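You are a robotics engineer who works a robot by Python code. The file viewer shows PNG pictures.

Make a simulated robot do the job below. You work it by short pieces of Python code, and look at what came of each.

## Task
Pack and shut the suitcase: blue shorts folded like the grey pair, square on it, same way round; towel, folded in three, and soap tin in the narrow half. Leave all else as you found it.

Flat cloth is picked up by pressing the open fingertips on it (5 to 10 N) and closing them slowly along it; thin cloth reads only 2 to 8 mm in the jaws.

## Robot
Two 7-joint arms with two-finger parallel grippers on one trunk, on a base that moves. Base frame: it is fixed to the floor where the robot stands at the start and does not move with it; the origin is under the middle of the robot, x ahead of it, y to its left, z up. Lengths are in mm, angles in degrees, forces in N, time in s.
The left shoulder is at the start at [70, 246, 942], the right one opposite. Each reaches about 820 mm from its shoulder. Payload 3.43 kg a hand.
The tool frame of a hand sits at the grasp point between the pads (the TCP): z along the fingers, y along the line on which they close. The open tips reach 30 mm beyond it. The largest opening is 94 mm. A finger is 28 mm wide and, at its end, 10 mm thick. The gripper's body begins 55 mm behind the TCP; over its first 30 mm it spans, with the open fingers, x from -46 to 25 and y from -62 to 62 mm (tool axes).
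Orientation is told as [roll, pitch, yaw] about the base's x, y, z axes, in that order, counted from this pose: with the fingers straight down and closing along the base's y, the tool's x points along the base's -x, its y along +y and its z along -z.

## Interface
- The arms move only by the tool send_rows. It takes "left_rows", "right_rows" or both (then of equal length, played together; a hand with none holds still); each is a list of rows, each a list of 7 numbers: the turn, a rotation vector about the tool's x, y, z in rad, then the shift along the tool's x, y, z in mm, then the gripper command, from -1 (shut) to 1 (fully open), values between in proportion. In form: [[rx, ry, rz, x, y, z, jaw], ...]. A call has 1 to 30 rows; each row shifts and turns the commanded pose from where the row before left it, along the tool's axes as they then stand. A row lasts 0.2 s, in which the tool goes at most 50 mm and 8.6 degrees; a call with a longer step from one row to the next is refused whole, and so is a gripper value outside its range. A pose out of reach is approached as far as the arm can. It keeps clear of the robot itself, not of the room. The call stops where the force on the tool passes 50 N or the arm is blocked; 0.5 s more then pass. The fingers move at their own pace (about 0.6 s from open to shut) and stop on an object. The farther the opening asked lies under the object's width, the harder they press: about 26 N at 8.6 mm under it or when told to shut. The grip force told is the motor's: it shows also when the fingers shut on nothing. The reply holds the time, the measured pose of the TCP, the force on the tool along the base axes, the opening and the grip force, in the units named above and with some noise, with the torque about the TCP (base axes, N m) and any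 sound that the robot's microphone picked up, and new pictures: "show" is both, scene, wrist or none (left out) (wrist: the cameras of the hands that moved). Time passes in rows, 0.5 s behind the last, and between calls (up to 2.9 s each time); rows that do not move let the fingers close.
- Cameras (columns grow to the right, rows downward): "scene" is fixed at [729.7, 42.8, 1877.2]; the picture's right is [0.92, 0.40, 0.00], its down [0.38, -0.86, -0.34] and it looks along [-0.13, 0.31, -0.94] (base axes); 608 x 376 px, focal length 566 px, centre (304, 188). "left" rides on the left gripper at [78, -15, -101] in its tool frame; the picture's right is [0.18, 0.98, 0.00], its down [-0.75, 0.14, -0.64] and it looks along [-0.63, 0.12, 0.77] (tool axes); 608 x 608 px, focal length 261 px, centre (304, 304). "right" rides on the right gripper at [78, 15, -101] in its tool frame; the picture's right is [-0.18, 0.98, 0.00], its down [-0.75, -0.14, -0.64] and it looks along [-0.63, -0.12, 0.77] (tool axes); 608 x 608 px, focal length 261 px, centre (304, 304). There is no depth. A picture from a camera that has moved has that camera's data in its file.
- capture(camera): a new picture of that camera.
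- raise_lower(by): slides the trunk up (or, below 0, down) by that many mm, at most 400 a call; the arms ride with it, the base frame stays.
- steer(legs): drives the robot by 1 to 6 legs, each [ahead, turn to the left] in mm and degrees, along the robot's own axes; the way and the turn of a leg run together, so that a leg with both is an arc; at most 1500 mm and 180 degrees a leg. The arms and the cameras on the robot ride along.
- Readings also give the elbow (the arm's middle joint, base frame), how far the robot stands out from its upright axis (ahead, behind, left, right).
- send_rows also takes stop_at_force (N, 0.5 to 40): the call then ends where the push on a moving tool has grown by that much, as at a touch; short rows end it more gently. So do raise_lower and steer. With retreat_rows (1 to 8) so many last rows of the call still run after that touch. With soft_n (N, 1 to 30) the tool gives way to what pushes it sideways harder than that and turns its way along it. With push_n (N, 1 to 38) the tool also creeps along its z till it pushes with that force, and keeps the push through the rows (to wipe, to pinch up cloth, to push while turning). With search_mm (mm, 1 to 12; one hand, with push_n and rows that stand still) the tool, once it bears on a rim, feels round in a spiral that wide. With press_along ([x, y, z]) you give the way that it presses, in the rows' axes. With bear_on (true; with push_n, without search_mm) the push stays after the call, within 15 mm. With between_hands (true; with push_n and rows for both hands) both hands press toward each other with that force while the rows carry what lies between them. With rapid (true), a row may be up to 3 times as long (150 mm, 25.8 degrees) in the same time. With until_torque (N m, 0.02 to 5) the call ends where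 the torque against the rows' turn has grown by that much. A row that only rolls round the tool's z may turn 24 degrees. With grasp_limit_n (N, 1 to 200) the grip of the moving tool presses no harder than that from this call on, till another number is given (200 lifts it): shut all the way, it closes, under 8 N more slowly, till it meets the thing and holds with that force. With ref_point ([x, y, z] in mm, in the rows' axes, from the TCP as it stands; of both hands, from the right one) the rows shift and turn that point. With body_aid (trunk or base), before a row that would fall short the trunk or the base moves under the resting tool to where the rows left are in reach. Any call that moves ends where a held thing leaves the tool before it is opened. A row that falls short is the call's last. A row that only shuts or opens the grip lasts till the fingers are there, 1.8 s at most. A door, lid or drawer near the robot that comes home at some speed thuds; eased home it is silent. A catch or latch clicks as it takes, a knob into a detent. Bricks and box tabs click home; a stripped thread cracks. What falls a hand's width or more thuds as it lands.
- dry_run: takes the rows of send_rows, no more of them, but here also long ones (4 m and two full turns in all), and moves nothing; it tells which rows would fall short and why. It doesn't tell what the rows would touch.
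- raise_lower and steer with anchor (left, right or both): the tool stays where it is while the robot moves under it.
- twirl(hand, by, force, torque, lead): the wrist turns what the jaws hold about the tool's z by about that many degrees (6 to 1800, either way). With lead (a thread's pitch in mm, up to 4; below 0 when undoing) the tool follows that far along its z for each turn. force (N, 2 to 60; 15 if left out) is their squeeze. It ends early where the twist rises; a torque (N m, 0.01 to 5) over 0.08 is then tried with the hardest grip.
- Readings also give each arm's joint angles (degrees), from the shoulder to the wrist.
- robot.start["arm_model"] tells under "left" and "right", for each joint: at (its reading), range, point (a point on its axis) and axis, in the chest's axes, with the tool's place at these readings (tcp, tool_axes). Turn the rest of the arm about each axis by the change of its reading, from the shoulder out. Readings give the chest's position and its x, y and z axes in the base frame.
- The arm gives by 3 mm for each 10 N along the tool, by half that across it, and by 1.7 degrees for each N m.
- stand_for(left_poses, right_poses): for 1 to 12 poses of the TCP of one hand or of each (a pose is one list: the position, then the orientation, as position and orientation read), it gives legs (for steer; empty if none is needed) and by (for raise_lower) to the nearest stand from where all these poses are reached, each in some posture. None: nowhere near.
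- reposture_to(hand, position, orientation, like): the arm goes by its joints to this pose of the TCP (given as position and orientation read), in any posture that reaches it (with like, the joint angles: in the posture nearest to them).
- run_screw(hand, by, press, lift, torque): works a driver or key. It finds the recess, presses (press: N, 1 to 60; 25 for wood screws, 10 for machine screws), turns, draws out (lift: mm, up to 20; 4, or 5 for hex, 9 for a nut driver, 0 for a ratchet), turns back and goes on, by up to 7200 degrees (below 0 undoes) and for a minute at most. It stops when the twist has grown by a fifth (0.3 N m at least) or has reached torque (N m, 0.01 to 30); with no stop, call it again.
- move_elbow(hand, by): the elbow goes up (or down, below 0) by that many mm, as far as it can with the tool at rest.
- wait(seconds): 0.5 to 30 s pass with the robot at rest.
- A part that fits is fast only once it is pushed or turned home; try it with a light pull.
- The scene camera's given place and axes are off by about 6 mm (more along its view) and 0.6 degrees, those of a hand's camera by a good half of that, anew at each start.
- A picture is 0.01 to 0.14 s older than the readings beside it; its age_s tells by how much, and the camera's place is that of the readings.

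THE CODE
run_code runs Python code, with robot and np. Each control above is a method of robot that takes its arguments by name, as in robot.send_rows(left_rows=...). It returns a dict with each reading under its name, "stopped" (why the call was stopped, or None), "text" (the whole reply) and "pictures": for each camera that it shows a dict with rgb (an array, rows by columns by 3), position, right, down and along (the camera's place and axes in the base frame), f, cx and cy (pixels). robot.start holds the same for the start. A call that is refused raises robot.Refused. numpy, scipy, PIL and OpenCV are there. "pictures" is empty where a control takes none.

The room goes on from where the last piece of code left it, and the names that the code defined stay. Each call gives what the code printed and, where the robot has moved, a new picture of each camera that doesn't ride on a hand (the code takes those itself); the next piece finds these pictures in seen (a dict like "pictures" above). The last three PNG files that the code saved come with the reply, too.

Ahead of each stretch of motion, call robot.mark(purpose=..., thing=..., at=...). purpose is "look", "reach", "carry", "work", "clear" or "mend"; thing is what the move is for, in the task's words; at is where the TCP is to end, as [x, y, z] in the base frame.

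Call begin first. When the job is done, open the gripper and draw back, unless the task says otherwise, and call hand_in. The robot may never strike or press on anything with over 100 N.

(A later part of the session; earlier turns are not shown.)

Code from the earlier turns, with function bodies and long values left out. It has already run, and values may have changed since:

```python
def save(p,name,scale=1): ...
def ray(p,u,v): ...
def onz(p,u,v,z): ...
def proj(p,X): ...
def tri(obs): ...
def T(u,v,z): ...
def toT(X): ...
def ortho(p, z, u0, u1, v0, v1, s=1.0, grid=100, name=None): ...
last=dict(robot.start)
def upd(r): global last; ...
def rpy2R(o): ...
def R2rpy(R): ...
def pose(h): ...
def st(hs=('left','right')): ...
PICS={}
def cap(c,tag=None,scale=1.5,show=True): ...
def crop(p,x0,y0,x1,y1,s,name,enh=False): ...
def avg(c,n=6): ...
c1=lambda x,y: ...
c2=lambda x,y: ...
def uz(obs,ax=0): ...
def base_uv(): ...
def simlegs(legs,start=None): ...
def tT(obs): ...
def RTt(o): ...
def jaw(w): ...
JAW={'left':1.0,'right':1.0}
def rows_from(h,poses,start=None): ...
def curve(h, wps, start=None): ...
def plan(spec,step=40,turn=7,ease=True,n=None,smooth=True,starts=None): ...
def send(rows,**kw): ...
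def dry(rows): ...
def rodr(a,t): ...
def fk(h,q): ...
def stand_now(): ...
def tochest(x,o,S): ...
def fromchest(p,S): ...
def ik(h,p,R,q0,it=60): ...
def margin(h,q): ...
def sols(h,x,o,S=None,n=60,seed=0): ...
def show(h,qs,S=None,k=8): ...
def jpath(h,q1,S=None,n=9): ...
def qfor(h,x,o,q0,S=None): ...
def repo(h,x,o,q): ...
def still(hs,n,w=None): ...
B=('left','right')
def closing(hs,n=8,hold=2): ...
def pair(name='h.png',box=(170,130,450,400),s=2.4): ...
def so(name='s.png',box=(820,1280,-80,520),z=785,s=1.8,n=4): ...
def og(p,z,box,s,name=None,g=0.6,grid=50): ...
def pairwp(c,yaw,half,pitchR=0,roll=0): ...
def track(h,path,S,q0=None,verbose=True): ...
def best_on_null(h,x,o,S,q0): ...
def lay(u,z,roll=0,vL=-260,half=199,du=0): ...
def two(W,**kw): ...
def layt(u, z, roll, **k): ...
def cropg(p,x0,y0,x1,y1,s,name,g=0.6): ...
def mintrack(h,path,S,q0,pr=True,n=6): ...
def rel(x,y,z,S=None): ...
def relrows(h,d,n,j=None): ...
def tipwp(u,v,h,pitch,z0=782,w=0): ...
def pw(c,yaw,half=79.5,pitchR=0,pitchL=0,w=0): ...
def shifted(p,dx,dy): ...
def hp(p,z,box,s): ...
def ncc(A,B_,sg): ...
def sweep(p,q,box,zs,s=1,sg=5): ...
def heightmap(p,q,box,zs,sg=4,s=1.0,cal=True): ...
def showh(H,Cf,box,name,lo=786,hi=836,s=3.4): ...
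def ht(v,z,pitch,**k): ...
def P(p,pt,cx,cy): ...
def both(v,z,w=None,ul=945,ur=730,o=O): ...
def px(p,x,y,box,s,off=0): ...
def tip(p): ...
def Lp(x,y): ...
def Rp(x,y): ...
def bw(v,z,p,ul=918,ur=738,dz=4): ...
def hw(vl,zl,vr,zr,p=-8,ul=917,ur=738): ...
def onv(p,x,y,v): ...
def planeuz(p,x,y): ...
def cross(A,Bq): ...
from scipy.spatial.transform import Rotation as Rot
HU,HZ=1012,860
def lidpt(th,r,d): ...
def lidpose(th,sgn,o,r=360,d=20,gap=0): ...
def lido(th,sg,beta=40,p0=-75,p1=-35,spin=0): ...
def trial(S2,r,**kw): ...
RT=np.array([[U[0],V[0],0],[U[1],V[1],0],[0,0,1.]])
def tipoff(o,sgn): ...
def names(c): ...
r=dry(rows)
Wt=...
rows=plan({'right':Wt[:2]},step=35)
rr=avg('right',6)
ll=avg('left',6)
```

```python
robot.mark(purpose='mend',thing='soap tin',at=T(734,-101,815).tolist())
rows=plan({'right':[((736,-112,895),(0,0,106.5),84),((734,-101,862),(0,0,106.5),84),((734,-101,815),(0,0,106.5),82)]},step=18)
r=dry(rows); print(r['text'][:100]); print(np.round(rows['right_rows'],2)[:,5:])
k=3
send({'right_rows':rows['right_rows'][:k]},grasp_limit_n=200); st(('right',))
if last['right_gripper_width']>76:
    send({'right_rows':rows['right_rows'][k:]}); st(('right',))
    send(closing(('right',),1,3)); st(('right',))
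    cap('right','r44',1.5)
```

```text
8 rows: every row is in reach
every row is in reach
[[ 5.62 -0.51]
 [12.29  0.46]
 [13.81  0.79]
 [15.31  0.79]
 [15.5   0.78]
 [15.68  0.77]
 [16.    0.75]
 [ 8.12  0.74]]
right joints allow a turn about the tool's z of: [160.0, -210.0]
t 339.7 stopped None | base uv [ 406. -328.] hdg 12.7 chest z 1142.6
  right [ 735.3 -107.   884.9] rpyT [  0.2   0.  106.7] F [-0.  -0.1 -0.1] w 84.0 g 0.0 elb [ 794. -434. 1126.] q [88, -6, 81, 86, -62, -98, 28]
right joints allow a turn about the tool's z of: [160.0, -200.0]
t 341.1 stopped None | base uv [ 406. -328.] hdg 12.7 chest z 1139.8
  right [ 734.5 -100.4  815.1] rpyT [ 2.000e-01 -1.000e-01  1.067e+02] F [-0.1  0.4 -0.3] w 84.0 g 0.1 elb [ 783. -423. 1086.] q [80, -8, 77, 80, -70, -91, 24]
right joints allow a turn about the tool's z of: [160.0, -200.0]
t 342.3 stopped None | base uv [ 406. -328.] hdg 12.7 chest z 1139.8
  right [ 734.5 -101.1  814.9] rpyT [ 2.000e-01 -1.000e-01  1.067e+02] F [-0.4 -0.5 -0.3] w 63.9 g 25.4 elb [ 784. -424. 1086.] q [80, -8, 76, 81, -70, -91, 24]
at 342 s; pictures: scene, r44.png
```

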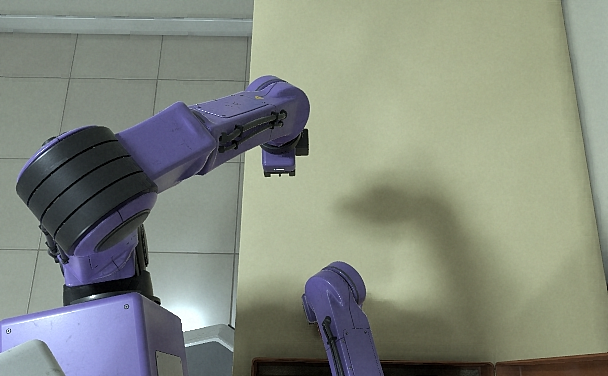

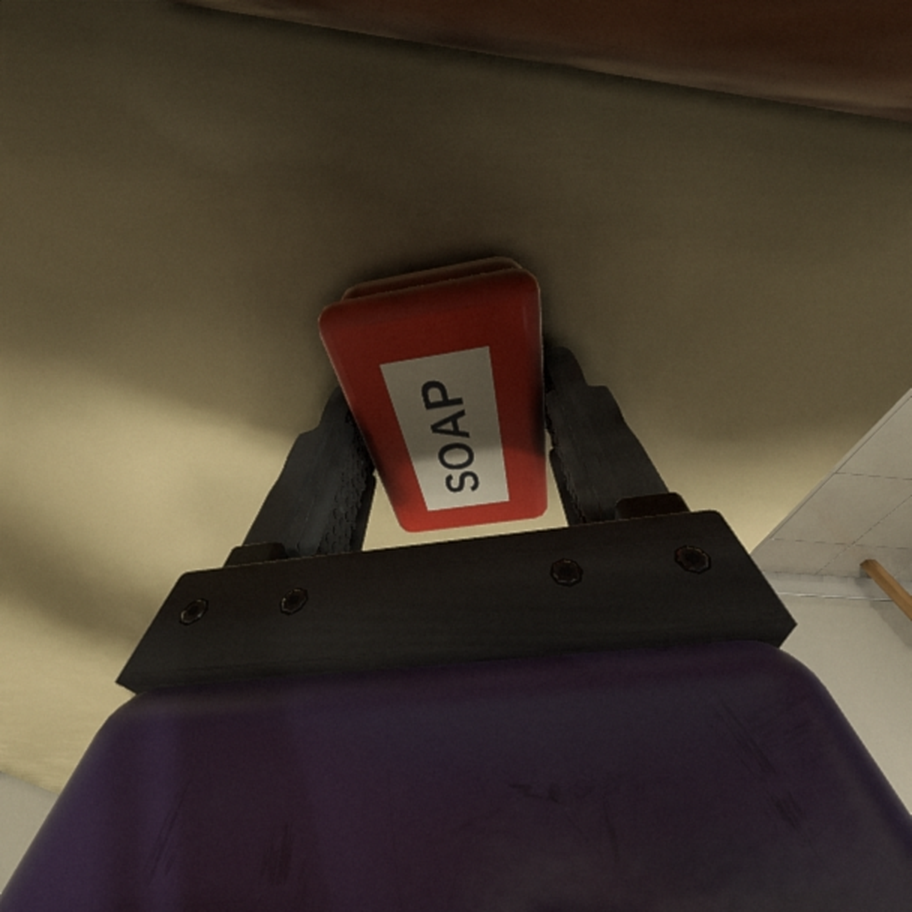

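```python
ra=avg('right',8); PICS['r44']=ra
cropg(ra,190,150,420,380,4.5,'b.png',0.5)
print(tT([(ra,490/1.5,346/1.5,1),(rr,*proj(rr,T(728.5,-135.5,816))[:2],1)]))
print(tT([(ra,380/1.5,364/1.5,1),(rr,*proj(rr,T(757.5,-127,816))[:2],1)]))
og(ra,814,(670,800,-165,-35),7,'or.png',g=0.5,grid=10)
cropg(avg('left',6),0,140,200,330,5,'a.png',0.6)
```

```text
([729.1, -135.9, 817.6], [np.float64(0.9), np.float64(0.5)])
([757.5, -129.2, 821.1], [np.float64(0.4), np.float64(0.2)])
at 342 s; pictures: b.png, or.png, a.png
```

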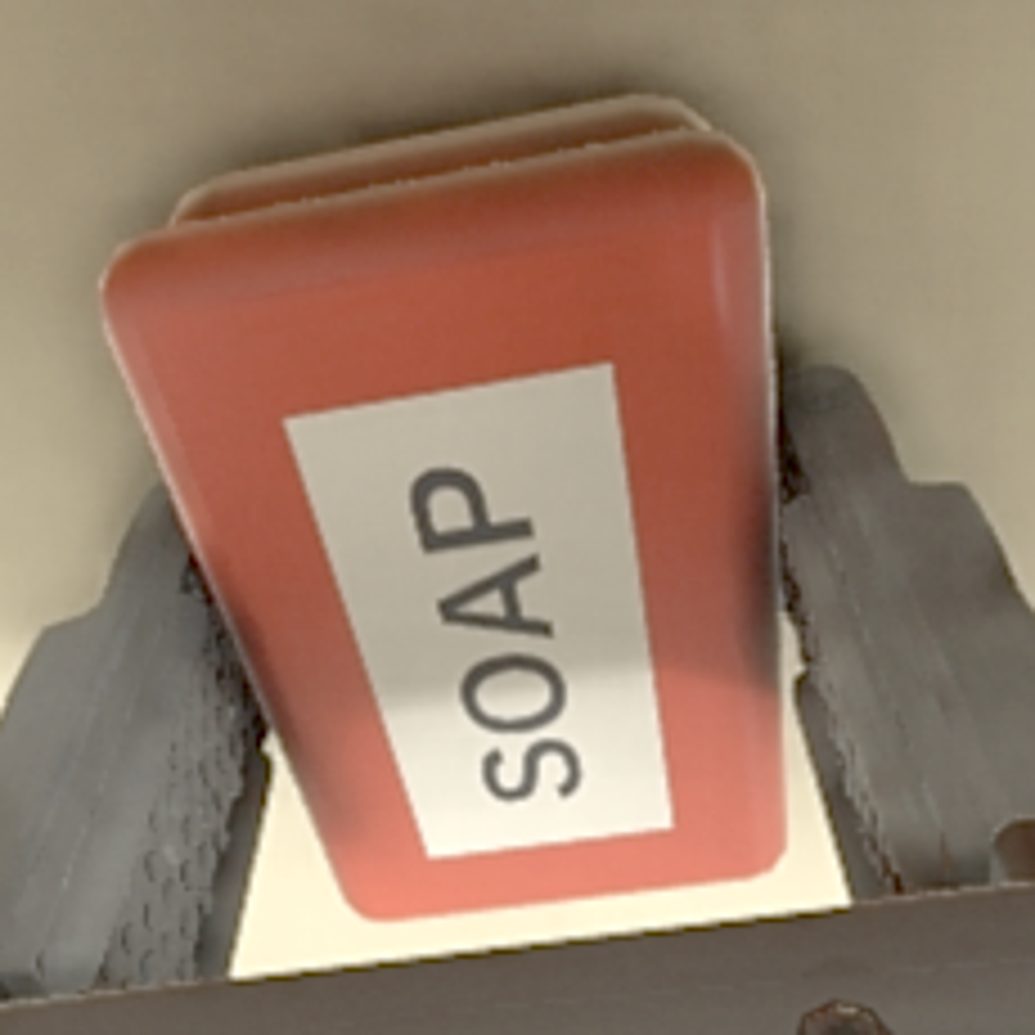

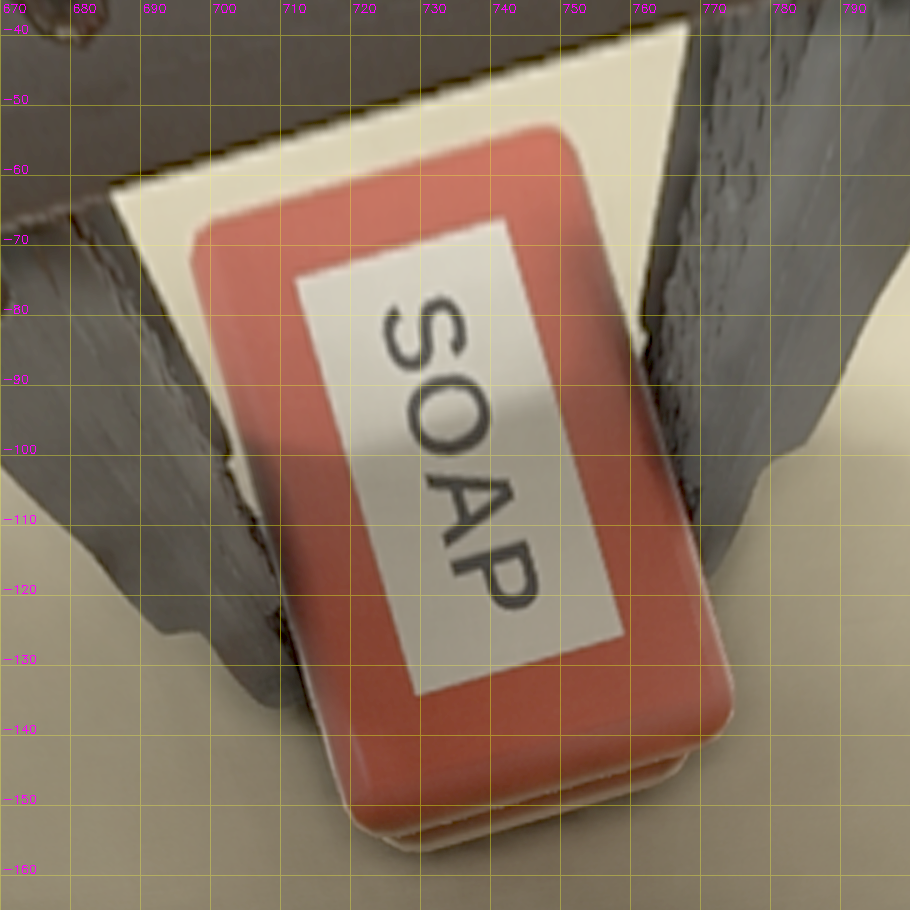

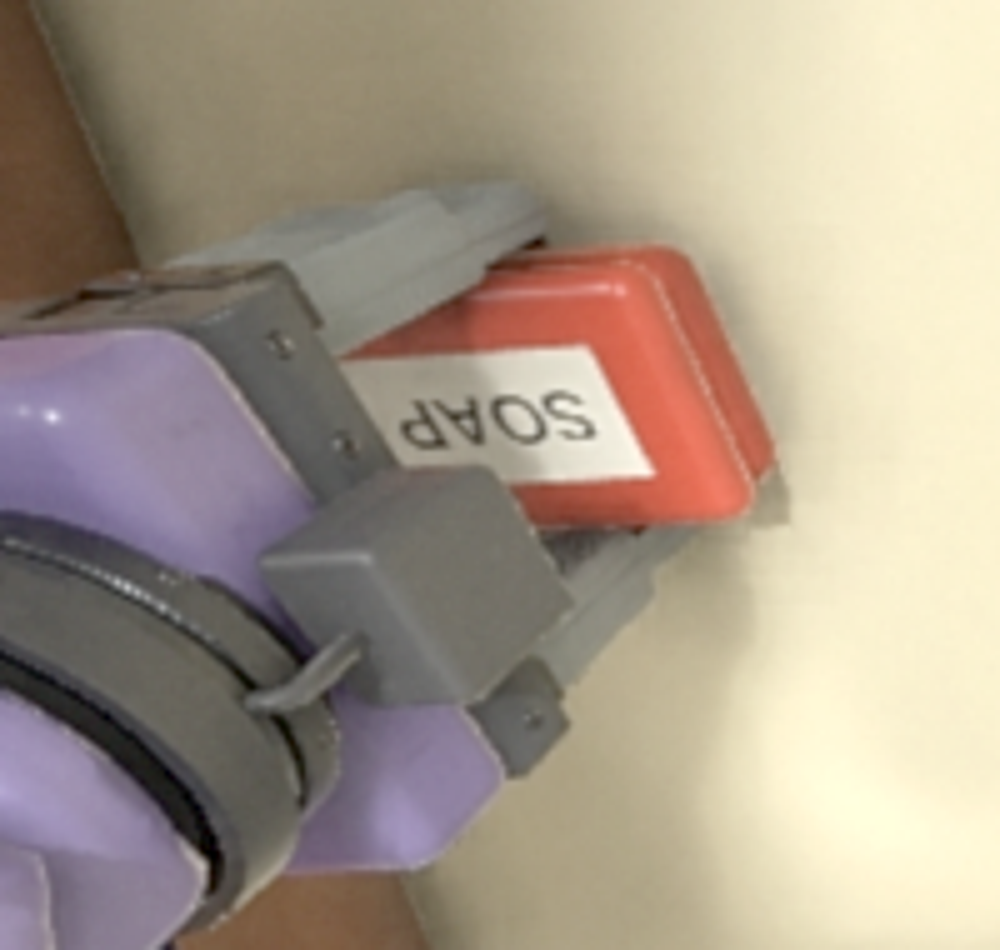

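```python
robot.mark(purpose='carry',thing='soap tin',at=T(850,-665,837).tolist())
rows={'right_rows':relrows('right',(0,0,12),4)+still(('right',),2)['right_rows']}
send(rows); st(('right',)); print(last.get('right_mean force'))
rb=avg('right',4); cropg(rb,190,150,420,380,3,'b.png',0.5)
cropg(avg('left',4),0,140,200,330,4,'a.png',0.6)
```

```text
right joints allow a turn about the tool's z of: [160.0, -200.0]
t 343.6 stopped None | base uv [ 406. -328.] hdg 12.7 chest z 1139.8
  right [ 734.  -100.8  826.8] rpyT [ 2.000e-01 -1.000e-01  1.067e+02] F [-0.2 -0.1 -2. ] w 63.9 g 25.5 elb [ 785. -424. 1094.] q [82, -8, 77, 82, -69, -92, 25]
[-0.02, -0.49, -1.89]
at 344 s; pictures: scene, b.png, a.png
```

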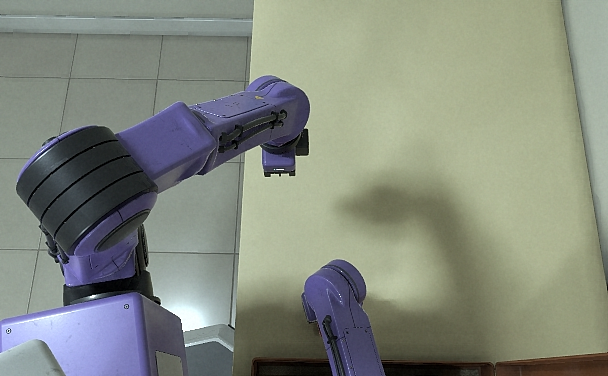

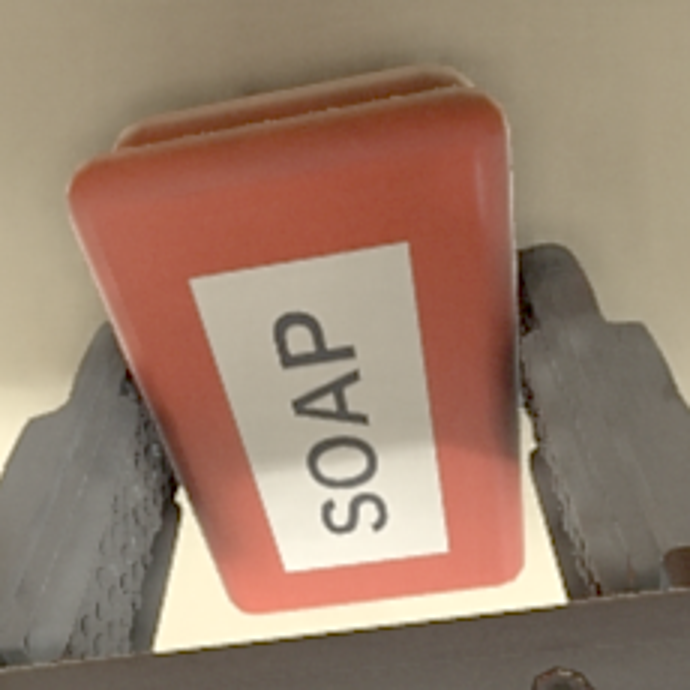

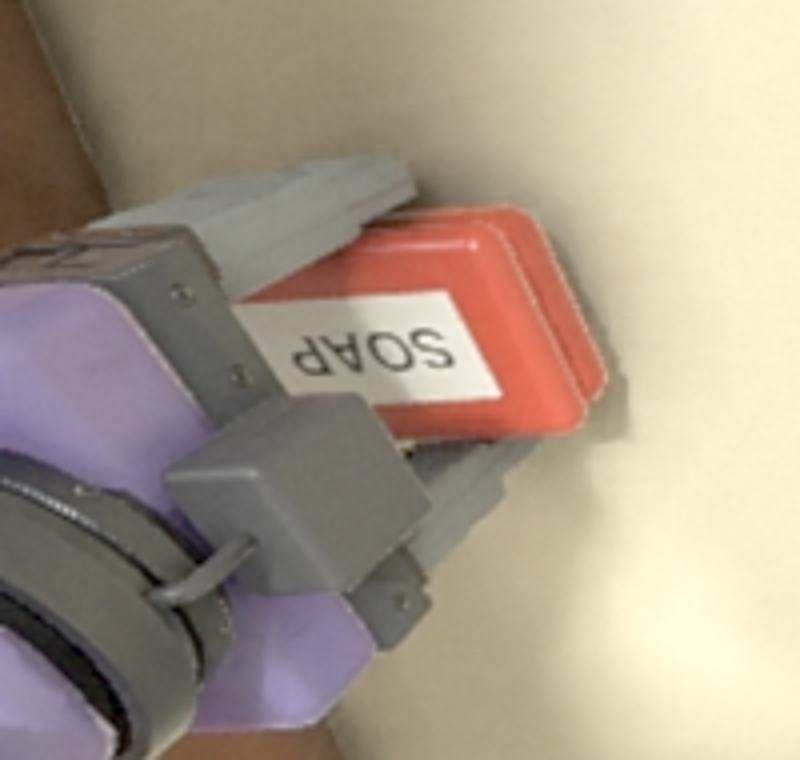

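```python
Wt=[((735,-103,875),(0,0,106.5),None),((744,-135,918),(0,0,105),None),((800,-400,922),(0,0,98),None),((846,-630,905),(0,0,91),None),((850,-664,856),(0,0,90),None)]
rows=plan({'right':Wt},step=32)
r=dry(rows); print(r['text'][:200])
if 'short' not in r['text']:
    send(rows); st(('right',))
    rb=avg('right',4); PICS['r45']=rb
    cropg(rb,0,0,608,420,2,'b.png',0.7)
```

```text
22 rows: every row is in reach
every row is in reach
right joints allow a turn about the tool's z of: [190.0, -140.0]
t 348.6 stopped None | base uv [ 406. -328.] hdg 12.7 chest z 1141.9
  right [ 848.4 -664.8  856.5] rpyT [-0.1 -0.1 90. ] F [-0.4 -0.3 -1.7] w 63.9 g 26.2 elb [ 574. -841. 1130.] q [94, 99, 69, 123, -73, -91, -25]
at 349 s; pictures: scene, b.png
```

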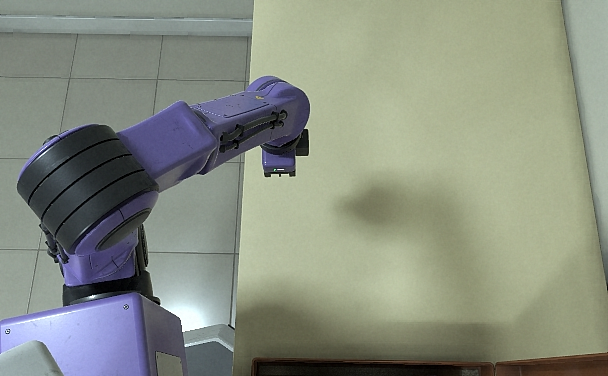

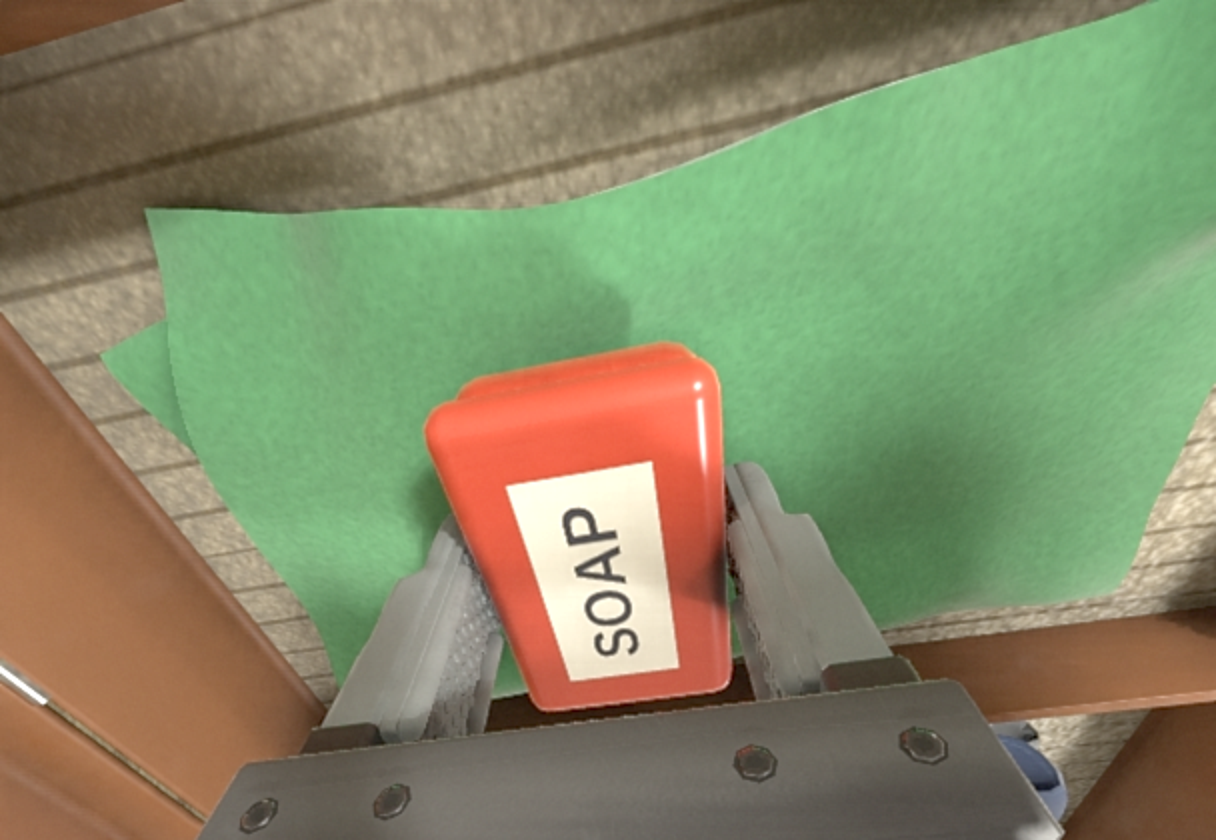

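```python
rows=plan({'right':[((849,-665,833),(0,0,90),None)]},step=5,ease=False)
r=send(rows,stop_at_force=3); st(('right',))
```

```text
STOPPED stopped in row 5 (right hand): the force on the tool changed by as much as was asked; the commanded pose now lies on the row's line, as far along as the tool got
right joints allow a turn about the tool's z of: [190.0, -140.0]
stopped in row 5 (right hand): the force on the tool changed by as much as was asked; the commanded pose now lies on the row's line, as far along as the tool got
t 350.4 stopped stopped in row 5 (right hand): the force on the tool changed by as much as was asked; the commanded pose now lies on the row's line, as far along as the tool got | base uv [ 406. -328.] hdg 12.7 chest z 1141.9
  right [ 848.8 -664.6  837.1] rpyT [-0.1  0.  90. ] F [-0.1 -0.3  0.7] w 63.9 g 26.0 elb [ 581. -839. 1130.] q [93, 98, 67, 122, -76, -87, -26]
at 350 s; pictures: scene
```

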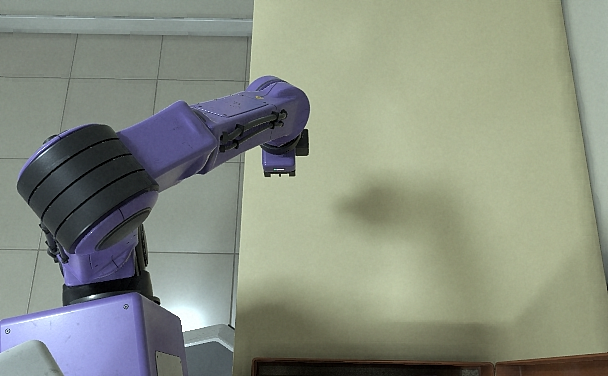

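```python
robot.mark(purpose='clear',thing='soap tin',at=T(849,-690,1010).tolist())
send(still(('right',),2,84)); st(('right',))
rows=plan({'right':[((849,-666,890),(0,0,90),84),((849,-700,1020),(0,-14,80),84)]},step=35)
r=dry(rows); print(r['text'][:200])
if 'short' not in r['text']:
    send(rows); st(('right',))
    rb=avg('right',6); PICS['r46']=rb
    cropg(rb,0,0,608,420,2.2,'b.png',0.7)
```

```text
right joints allow a turn about the tool's z of: [190.0, -140.0]
t 351.1 stopped None | base uv [ 406. -328.] hdg 12.7 chest z 1141.9
  right [ 848.9 -664.7  836.8] rpyT [-0.1  0.  90. ] F [-0.2  0.1 -0.4] w 84.0 g 0.1 elb [ 581. -839. 1130.] q [93, 98, 67, 122, -76, -87, -26]
7 rows: every row is in reach
every row is in reach
right joints allow a turn about the tool's z of: [200.0, -190.0]
t 353.1 stopped None | base uv [ 406. -328.] hdg 12.7 chest z 1141.9
  right [ 848.2 -699.4 1020.2] rpyT [ -0.1 -13.7  79.9] F [-0.8  0.1  0.1] w 84.0 g 0.1 elb [ 529. -844. 1126.] q [104, 109, 90, 119, -37, -118, -15]
at 353 s; pictures: scene, b.png
```

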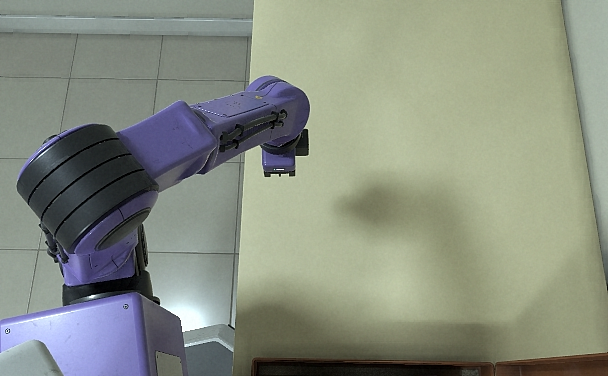

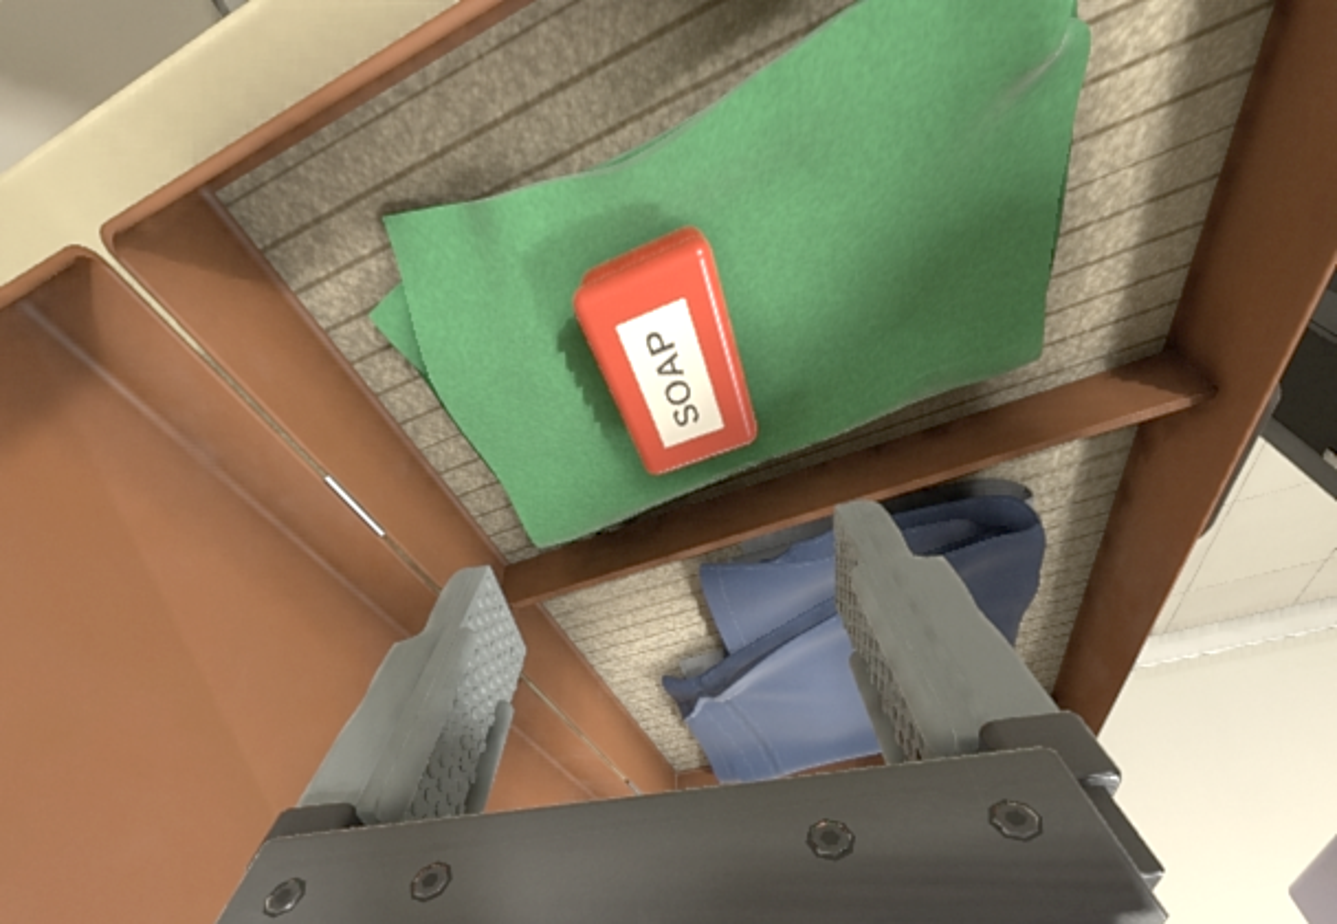

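```python
print('pin',tT([(rb,355/2.2,507/2.2,1),(PICS['l36'],60+497/1.5,379/1.5,1)]), tT([(rb,355/2.2,507/2.2,1),(PICS['r45'],18/2,682/2,1)]))
print('corner',np.round(toT(onz(rb,101/2.2,235/2.2,858))), 'rim',np.round(toT(onz(rb,470/2.2,0/2.2,858))))
print('pin2',np.round(toT(onz(rb,628/2.2,781/2.2,860))))
s=avg('scene',6)
print('scene left rim',[np.round(toT(onz(s,x,y,858))).tolist() for x,y in ((255,358),(380,359.5),(490,361.5))])
RR=270
def LP(th,sg,gap=0,d=20): 
    o=lido(th,sg,beta=48,p0=-75,p1=-15); return (tuple(lidpose(th,sg,o,r=RR,d=d,gap=gap)),o,0)
for th in (100,50,0): print(np.round(LP(th,1)[0]),np.round(LP(th,-1)[0]))
Wap=[(((800,20,1060),(-24,-35,0),0),((880,-820,1075),(25,-40,45),30)),(LP(100,1,45)[0:1]+LP(100,1)[1:],LP(100,-1,45)),(LP(100,1,10),LP(100,-1,10))]
Wap=[Wap[0],((tuple(np.array(LP(100,1,50)[0])-[50,0,0]),LP(100,1)[1],0),(tuple(np.array(LP(100,-1,55)[0])-[50,0,0]),LP(100,-1)[1],0)),Wap[2]]
rows=two(Wap,step=48,turn=8.3); print(len(rows['left_rows'])); print(dry(rows)['text'][:700])
for k in (60,30,0):
    Wall=Wap+[(LP(t,1),LP(t,-1)) for t in range(90,k-1,-10)]
    # coarse chain
    rws={'left_rows':[],'right_rows':[]}
    for i,h in enumerate(B):
        p,R=pose(h)
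        for w in Wall:
            p2=T(*w[i][0]); R2=RTt(w[i][1])
            rws[h+'_rows'].append(list(map(float,np.r_[Rot.from_matrix(R.T@R2).as_rotvec(),R.T@(p2-p),-1]))); p,R=p2,R2
    print(k,dry(rws)['text'][:700])
```

```text
pin ([1012.3, -675.6, 860.5], [np.float64(1.2), np.float64(1.3)]) ([1015.8, -669.2, 858.0], [np.float64(3.8), np.float64(7.7)])
corner [1010. -793.  858.] rim [ 863. -793.  858.]
pin2 [1016. -337.  860.]
scene left rim [[604.0, -192.0, 858.0], [820.0, -191.0, 858.0], [1010.0, -191.0, 858.0]]
[1066. -168. 1126.] [1066. -815. 1126.]
[ 845. -168. 1089.] [ 845. -815. 1089.]
[ 739. -168.  892.] [ 739. -815.  892.]
14
14 rows: every row is in reach
every row is in reach
7 rows: every row is in reach
60 every row is in reach
10 rows: every row is in reach
30 every row is in reach
13 rows: every row is in reach
0 every row is in reach
at 353 s; pictures: scene
```

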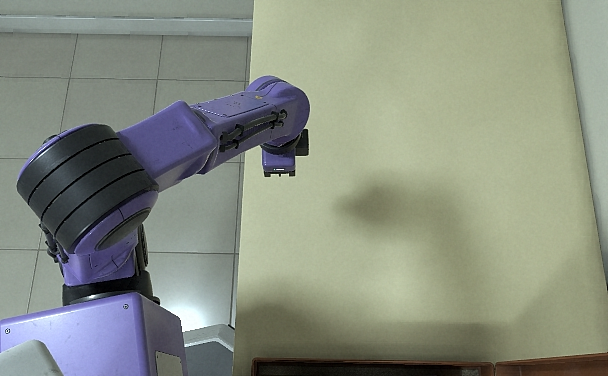

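```python
def lidpose(th,sgn,o,r=360,d=20,gap=0):
    u,z=lidpt(th,r,d); v=(-191+gap) if sgn>0 else (-793-gap)
    return np.array([u,v,z])-tipoff(o,sgn)
Wap=[(((800,20,1060),(-24,-35,0),0),((880,-820,1075),(25,-40,45),20)),
     ((tuple(np.array(LP(100,1,50)[0])-[50,0,0]),LP(100,1)[1],0),(tuple(np.array(LP(100,-1,55)[0])-[50,0,0]),LP(100,-1)[1],0)),
     (LP(100,1,12),LP(100,-1,12))]
robot.mark(purpose='reach',thing='suitcase lid',at=T(*LP(100,-1,12)[0]).tolist())
rows=two(Wap,step=40,turn=7.5)
r=dry(rows); print(r['text'][:200])
if 'short' not in r['text']:
    send(rows); st(B)
    ll,rr=avg('left',6),avg('right',6); PICS['l47'],PICS['r47']=ll,rr
    pair('h.png',box=(0,0,608,420),s=1.22)
```

```text
15 rows: every row is in reach
every row is in reach
left joints allow a turn about the tool's z of: [80.0, -270.0]
right joints allow a turn about the tool's z of: [220.0, -120.0]
t 356.7 stopped None | base uv [ 406. -328.] hdg 12.7 chest z 1141.5
  left [1065.1 -151.9 1126.4] rpyT [-47.1 -75.1  -0.9] F [-3.8  1.6  0.5] w 0.0 g 20.6 elb [ 645.  -12. 1316.] q [132, 3, 13, 77, 108, -58, -98]
  right [1066.  -833.2 1124.9] rpyT [ 48.8 -75.   -0.8] F [1.9 2.5 2. ] w 0.0 g 18.5 elb [ 645. -820. 1148.] q [103, 85, 78, 50, 14, -85, -49]
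at 357 s; pictures: scene, h.png
```

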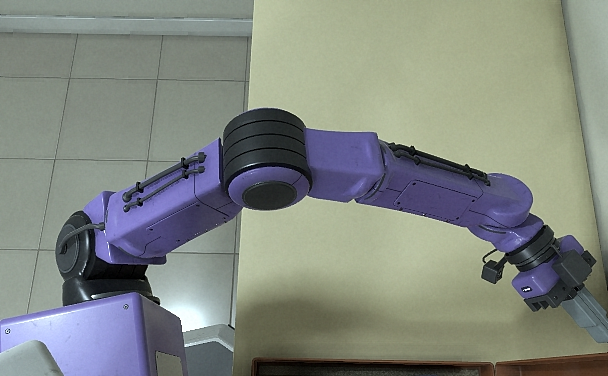

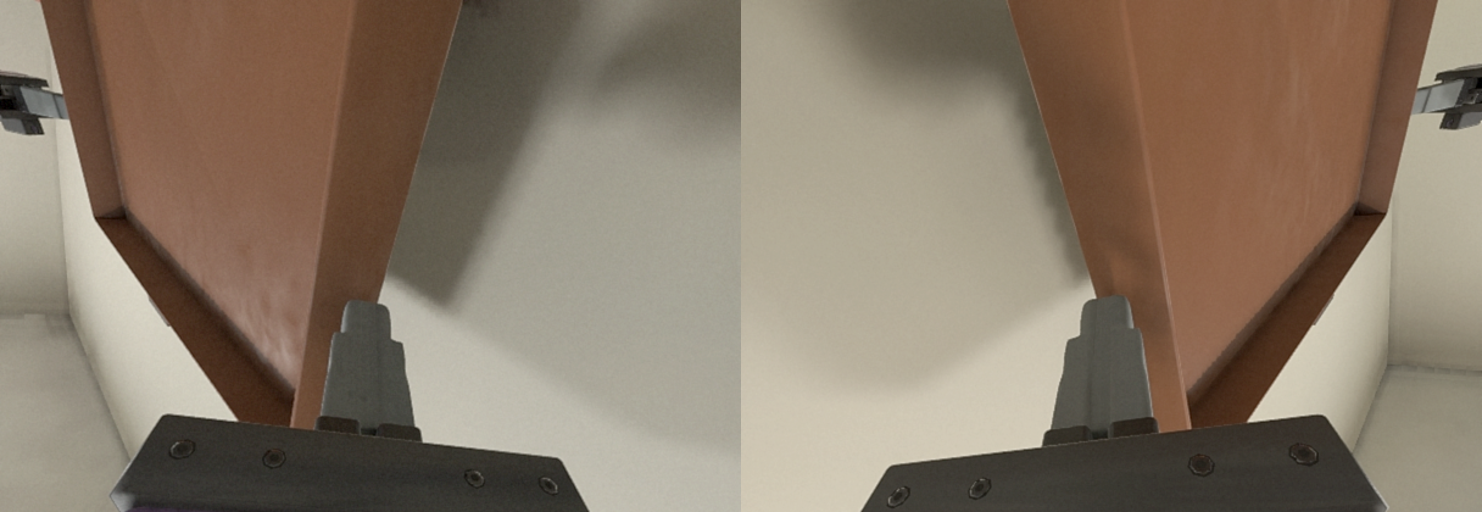

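```python
cropg(ll,70,160,190,300,7,'a.png',0.6)
cropg(rr,430,160,550,300,7,'b.png',0.6)
for nm,p,pts,v in (('L',ll,((352,20),(318,260),(296,400),(458,10),(385,280)),-191),('R',rr,((1113-741,10),(1165-741,270),(1187-741,410),(1010-741,10),(1092-741,280)),-793)):
    for x,y in pts:
        X=onv(p,x/1.22,y/1.22,v) if False else None
        o=np.array(toT(np.array(p['position'],float))); d=RT.T@np.array(ray(p,x/1.22,y/1.22)[-1] if isinstance(ray(p,1,1),tuple) else ray(p,x/1.22,y/1.22))
        X=o+d*(v-o[1])/d[1]
        t=np.radians(100); du,dz=X[0]-HU,X[2]-HZ
        print(nm,np.round(X),'r',round(-du*np.cos(t)+dz*np.sin(t)),'d',round(du*np.sin(t)+dz*np.cos(t),1))
print(last['left_ft_torque'],last['right_ft_torque'])
```

```text
L [1045. -191. 1035.] r 178 d 1.9
L [1057. -191. 1102.] r 247 d 2.7
L [1070. -191. 1179.] r 324 d 2.1
L [1085. -191. 1011.] r 161 d 45.4
L [1104. -191. 1106.] r 259 d 47.4
R [1050. -793. 1027.] r 171 d 8.2
R [1060. -793. 1104.] r 248 d 4.7
R [1075. -793. 1186.] r 332 d 5.0
R [1092. -793. 1004.] r 156 d 53.5
R [1109. -793. 1103.] r 257 d 53.6
[0.03, -0.05, 0.26] [-0.33, 0.19, 0.03]
at 357 s; pictures: a.png, b.png
```

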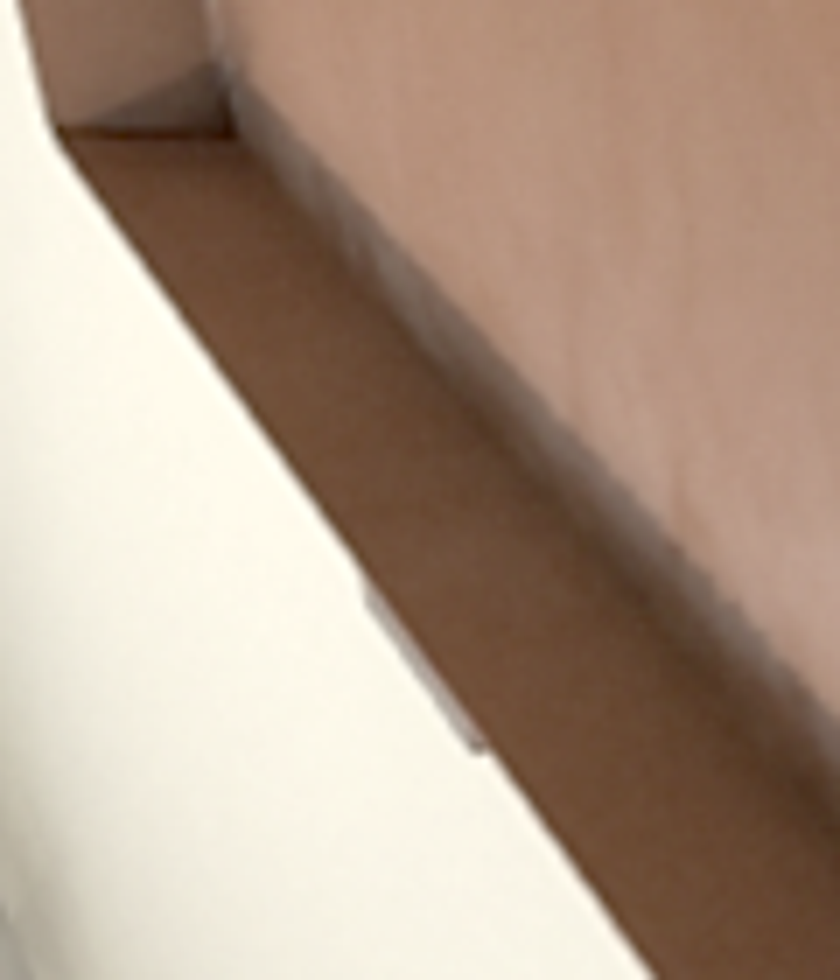

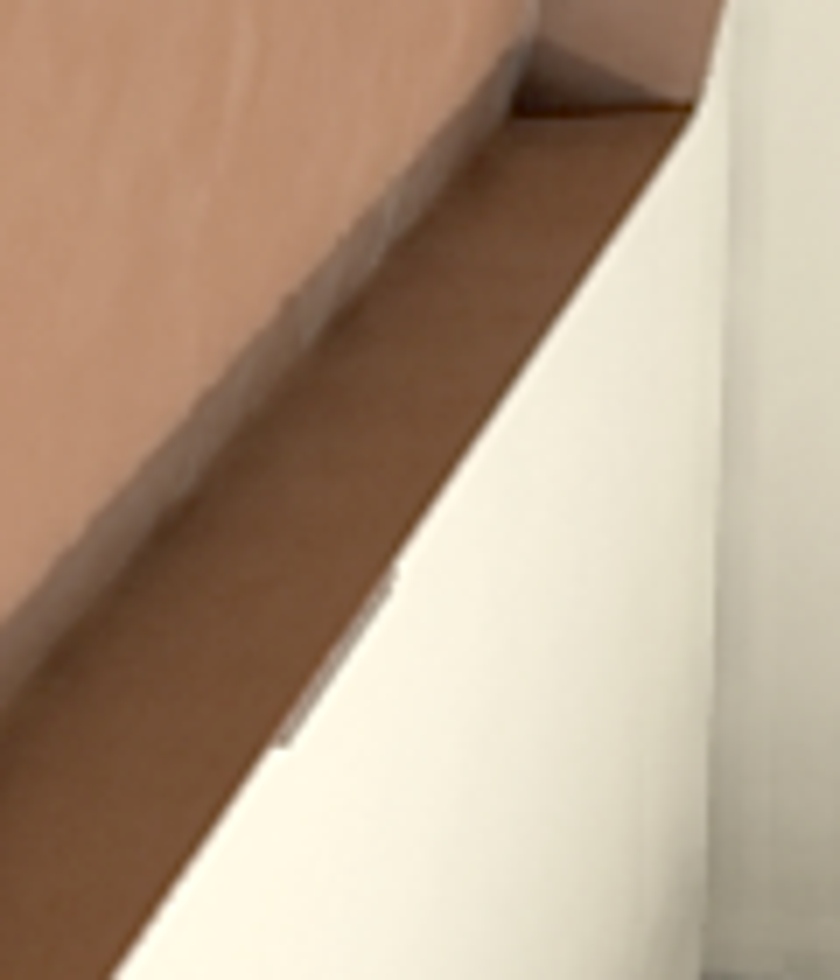

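```python
for a_,b_ in (((138.6,267.4),(486.7,242.1)),((121.9,244.3),(470.3,266.9))):
    X,e=tT([(ll,a_[0],a_[1],1),(rr,b_[0],b_[1],1)]); t=np.radians(100); du,dz=X[0]-HU,X[2]-HZ
    print(X,e,'r',round(-du*np.cos(t)+dz*np.sin(t)),'d',round(du*np.sin(t)+dz*np.cos(t),1))
for nm,p,(x,y),v in (('cornerR from L',ll,(70+55/7,160+130/7),-793),('cornerL from R',rr,(430+697/7,160+107/7),-191)):
    o=np.array(toT(np.array(p['position'],float))); d=RT.T@np.array(ray(p,x,y)[-1] if isinstance(ray(p,1,1),tuple) else ray(p,x,y))
    X=o+d*(v-o[1])/d[1]; du,dz=X[0]-HU,X[2]-HZ; print(nm,X.round(),'r',round(-du*np.cos(t)+dz*np.sin(t)),'d',round(du*np.sin(t)+dz*np.cos(t),1))
print(last['stands out'])
```

```text
[1097.0, -454.1, 1282.8] [np.float64(0.3), np.float64(0.3)] r 431 d 10.3
[1097.0, -528.8, 1284.1] [np.float64(0.3), np.float64(0.4)] r 432 d 10.1
cornerR from L [1091. -793. 1271.] r 418 d 6.4
cornerL from R [1093. -191. 1267.] r 415 d 9.3
[710.0, 270.0, 310.0, 810.0]
at 357 s; pictures: none, as the robot has not moved
```

```python
robot.mark(purpose='work',thing='suitcase lid',at=T(*LP(100,-1,0,d=25)[0]).tolist())
rows=two([(LP(100,1,1,d=25),LP(100,-1,1,d=25))],n=3)
send(rows); st(B)
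Rm={h:pose(h)[1].copy() for h in B}; F0={h:RT.T@np.array(last[h+'_contact_force']) for h in B}
try:
    r=send(still(B,6),push_n=22,between_hands=True); st(B); print(r['text'][-500:])
except robot.Refused as e: print('REF',e)
```

```text
left joints allow a turn about the tool's z of: [80.0, -270.0]
right joints allow a turn about the tool's z of: [220.0, -120.0]
t 358.4 stopped None | base uv [ 406. -328.] hdg 12.6 chest z 1141.5
  left [1071.3 -162.6 1124.8] rpyT [-48.8 -75.1   0.8] F [-3.5  1.7  0.4] w 0.0 g 20.5 elb [ 650.  -16. 1311.] q [131, 2, 14, 75, 108, -57, -98]
  right [1070.8 -823.  1124.1] rpyT [ 48.7 -74.9  -0.9] F [ 1.3 -0.8  1.8] w 0.0 g 19.0 elb [ 644. -821. 1148.] q [103, 85, 78, 53, 12, -82, -49]
left joints allow a turn about the tool's z of: [80.0, -270.0]
right joints allow a turn about the tool's z of: [220.0, -120.0]
t 359.8 stopped None | base uv [ 406. -328.] hdg 12.7 chest z 1141.5
  left [1071.2 -166.7 1125.1] rpyT [-48.  -75.1   0.8] F [-4.6 20.1 -0.7] w 0.0 g 20.1 elb [ 648.  -18. 1314.] q [132, 2, 14, 76, 109, -55, -100]
  right [1070.2 -820.4 1124.1] rpyT [ 49.3 -74.9  -2.7] F [  4.1 -21.8   2.7] w 0.0 g 18.1 elb [ 635. -824. 1146.] q [104, 87, 78, 56, 10, -79, -50]
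rce: 18.1
right_joint angles: [103.8, 87.1, 78.2, 56.2, 10.1, -78.6, -49.7]
right_elbow: [904.0, -515.0, 1146.0]
left joints allow a turn about the tool's z of: [80.0, -270.0]
right joints allow a turn about the tool's z of: [220.0, -120.0]
trunk travel left (down, up): [-722.0, 118.0]
robot x, y, heading: [501.6, -145.9, 35.4]
stands out: [710.0, 270.0, 310.0, 790.0]
chest position: [502.6, -147.5, 1141.5]
chest axes: [[0.8146, 0.5801, -0.0002], [-0.5801, 0.8146, 0.0014], [0.001, -0.0011, 1.0]]
at 360 s; pictures: scene
```

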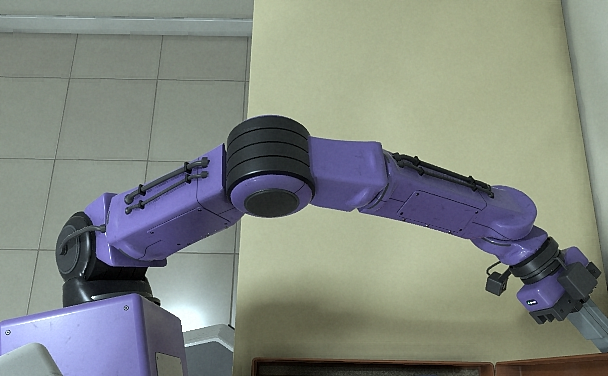

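```python
def arcrows(ths,dr=None):
    out={}
    for h,sg in (('left',1),('right',-1)):
        rws=[]
        def PR(th):
            x,o,_=LP(th,sg,0,d=25)
            Rr=RTt(o)@RTt(LP(100,sg)[1]).T@Rm[h]
            return T(*x),Rr
        p,R=PR(ths[0])
        for th in ths[1:]:
            p2,R2=PR(th)
            rws.append(list(map(float,np.r_[Rot.from_matrix(R.T@R2).as_rotvec(),R.T@(p2-p),-1]))); p,R=p2,R2
        out[h+'_rows']=rws
    return out
def ease(a,b,n):
    s=np.linspace(0,1,n+1); s=0.5*s+0.5*(3*s*s-2*s**3); return a+(b-a)*s
def rep(th):
    for h,sg in (('left',1),('right',-1)):
        F=RT.T@np.array(last[h+'_contact_force']); t=np.radians(th)
        print(h,'dpos',np.round(np.array(toT(pose(h)[0]))-np.array(LP(th,sg,0,d=25)[0]),1),'Frad',round(-F[0]*np.cos(t)+F[2]*np.sin(t),1),'Ftan(open+)',round(F[0]*np.sin(t)+F[2]*np.cos(t),1),'Fv',round(F[1],1))
rep(100)
robot.mark(purpose='work',thing='suitcase lid',at=T(*LP(0,-1,0,d=25)[0]).tolist())
rows=arcrows(ease(100,65,9))
r=dry(rows); print(r['text'][:150])
if 'short' not in r['text']:
    r=send(rows,push_n=22,between_hands=True); st(B); rep(65)
    PICS['l48'],PICS['r48']=avg('left',2),avg('right',2)
    pair('h.png',box=(0,0,608,420),s=1.22)
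```

```text
left dpos [ 0.2 -3.1  0.2] Frad -1.5 Ftan(open+) -4.4 Fv 20.1
right dpos [-0.8 -0.  -0.8] Frad 3.4 Ftan(open+) 3.6 Fv -21.8
9 rows: every row is in reach
every row is in reach
left joints allow a turn about the tool's z of: [90.0, -250.0]
right joints allow a turn about the tool's z of: [230.0, -190.0]
t 362.2 stopped None | base uv [ 406. -328.] hdg 12.7 chest z 1141.5
  left [ 912.1 -166.8 1123.2] rpyT [-47.3 -54.4   0.9] F [-2.  23.5 -0.7] w 0.0 g 20.2 elb [ 537.  -11. 1401.] q [160, 8, 11, 114, 99, -50, -86]
  right [ 910.4 -819.7 1122.1] rpyT [ 47.2 -54.6  -0.4] F [  3.7 -22.6   1.4] w 0.0 g 18.6 elb [ 499. -842. 1115.] q [106, 115, 91, 88, -9, -92, -12]
left dpos [ 2.1 -3.1  0.3] Frad 0.2 Ftan(open+) -2.1 Fv 23.5
right dpos [ 0.3  0.7 -0.8] Frad -0.3 Ftan(open+) 3.9 Fv -22.6
at 362 s; pictures: scene, h.png
```

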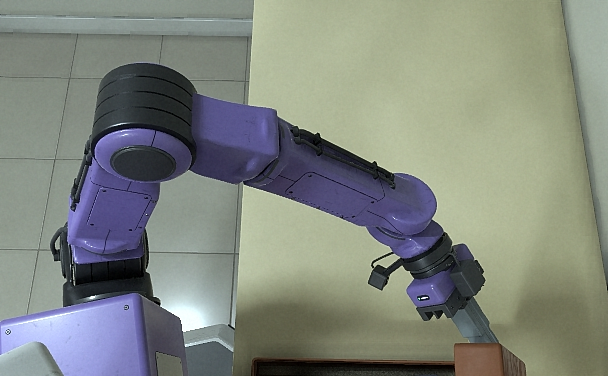

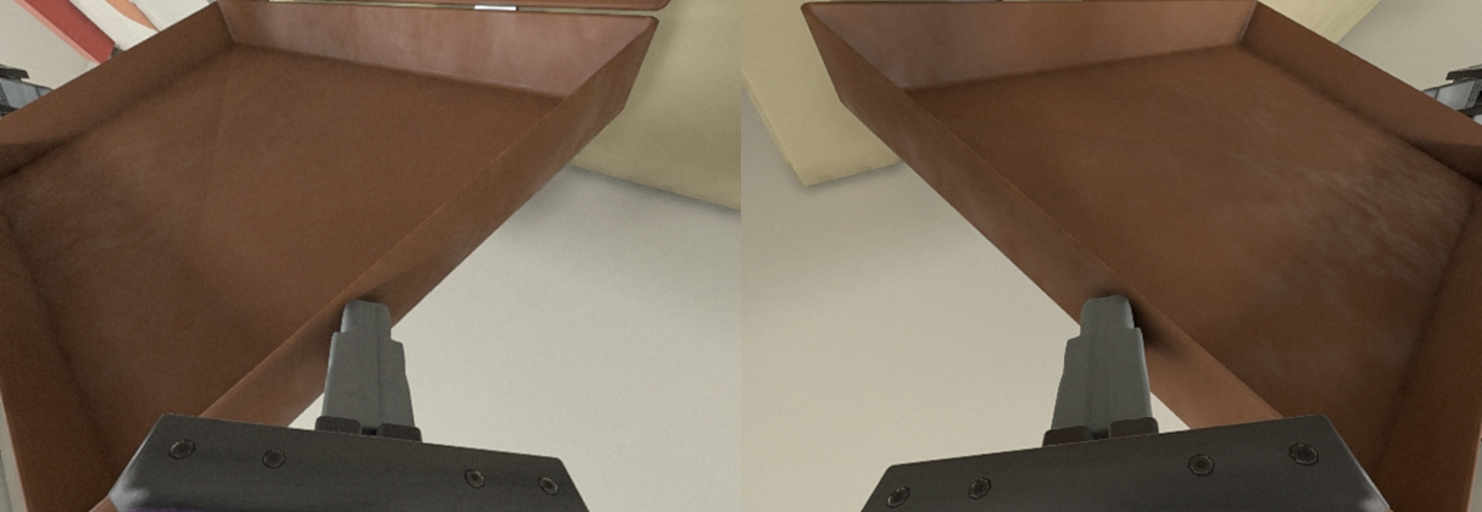

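```python
print(dry(arcrows(np.linspace(65,-2,20)))['text'][:400])
rows=arcrows(ease(65,12,14))
r=dry(rows)
if 'short' not in r['text']:
    r=send(rows,push_n=22,between_hands=True); st(B); rep(12)
    PICS['l49'],PICS['r49']=avg('left',3),avg('right',3)
    pair('h.png',box=(0,0,608,420),s=1.22)
```

```text
19 rows: every row is in reach
every row is in reach
14 rows: every row is in reach
left joints allow a turn about the tool's z of: [90.0, -250.0]
right joints allow a turn about the tool's z of: [240.0, -220.0]
t 365.6 stopped None | base uv [ 406. -328.] hdg 12.6 chest z 1141.5
  left [ 748.4 -166.2  954.1] rpyT [-47.3 -22.7   0.6] F [-3.5 22.1 -1.3] w 0.0 g 20.5 elb [ 565.   12. 1379.] q [152, 11, 6, 136, 92, -46, -85]
  right [ 747.4 -819.4  953.3] rpyT [ 47.  -22.6  -0.3] F [ -1.7 -19.6   2.3] w 0.0 g 19.0 elb [ 399. -813. 1126.] q [93, 135, 78, 101, -11, -103, -5]
left dpos [ 0.2 -2.5  1.5] Frad 3.2 Ftan(open+) -2.0 Fv 22.1
right dpos [-0.8  0.9  0.7] Frad 2.1 Ftan(open+) 1.9 Fv -19.6
at 366 s; pictures: scene, h.png
```

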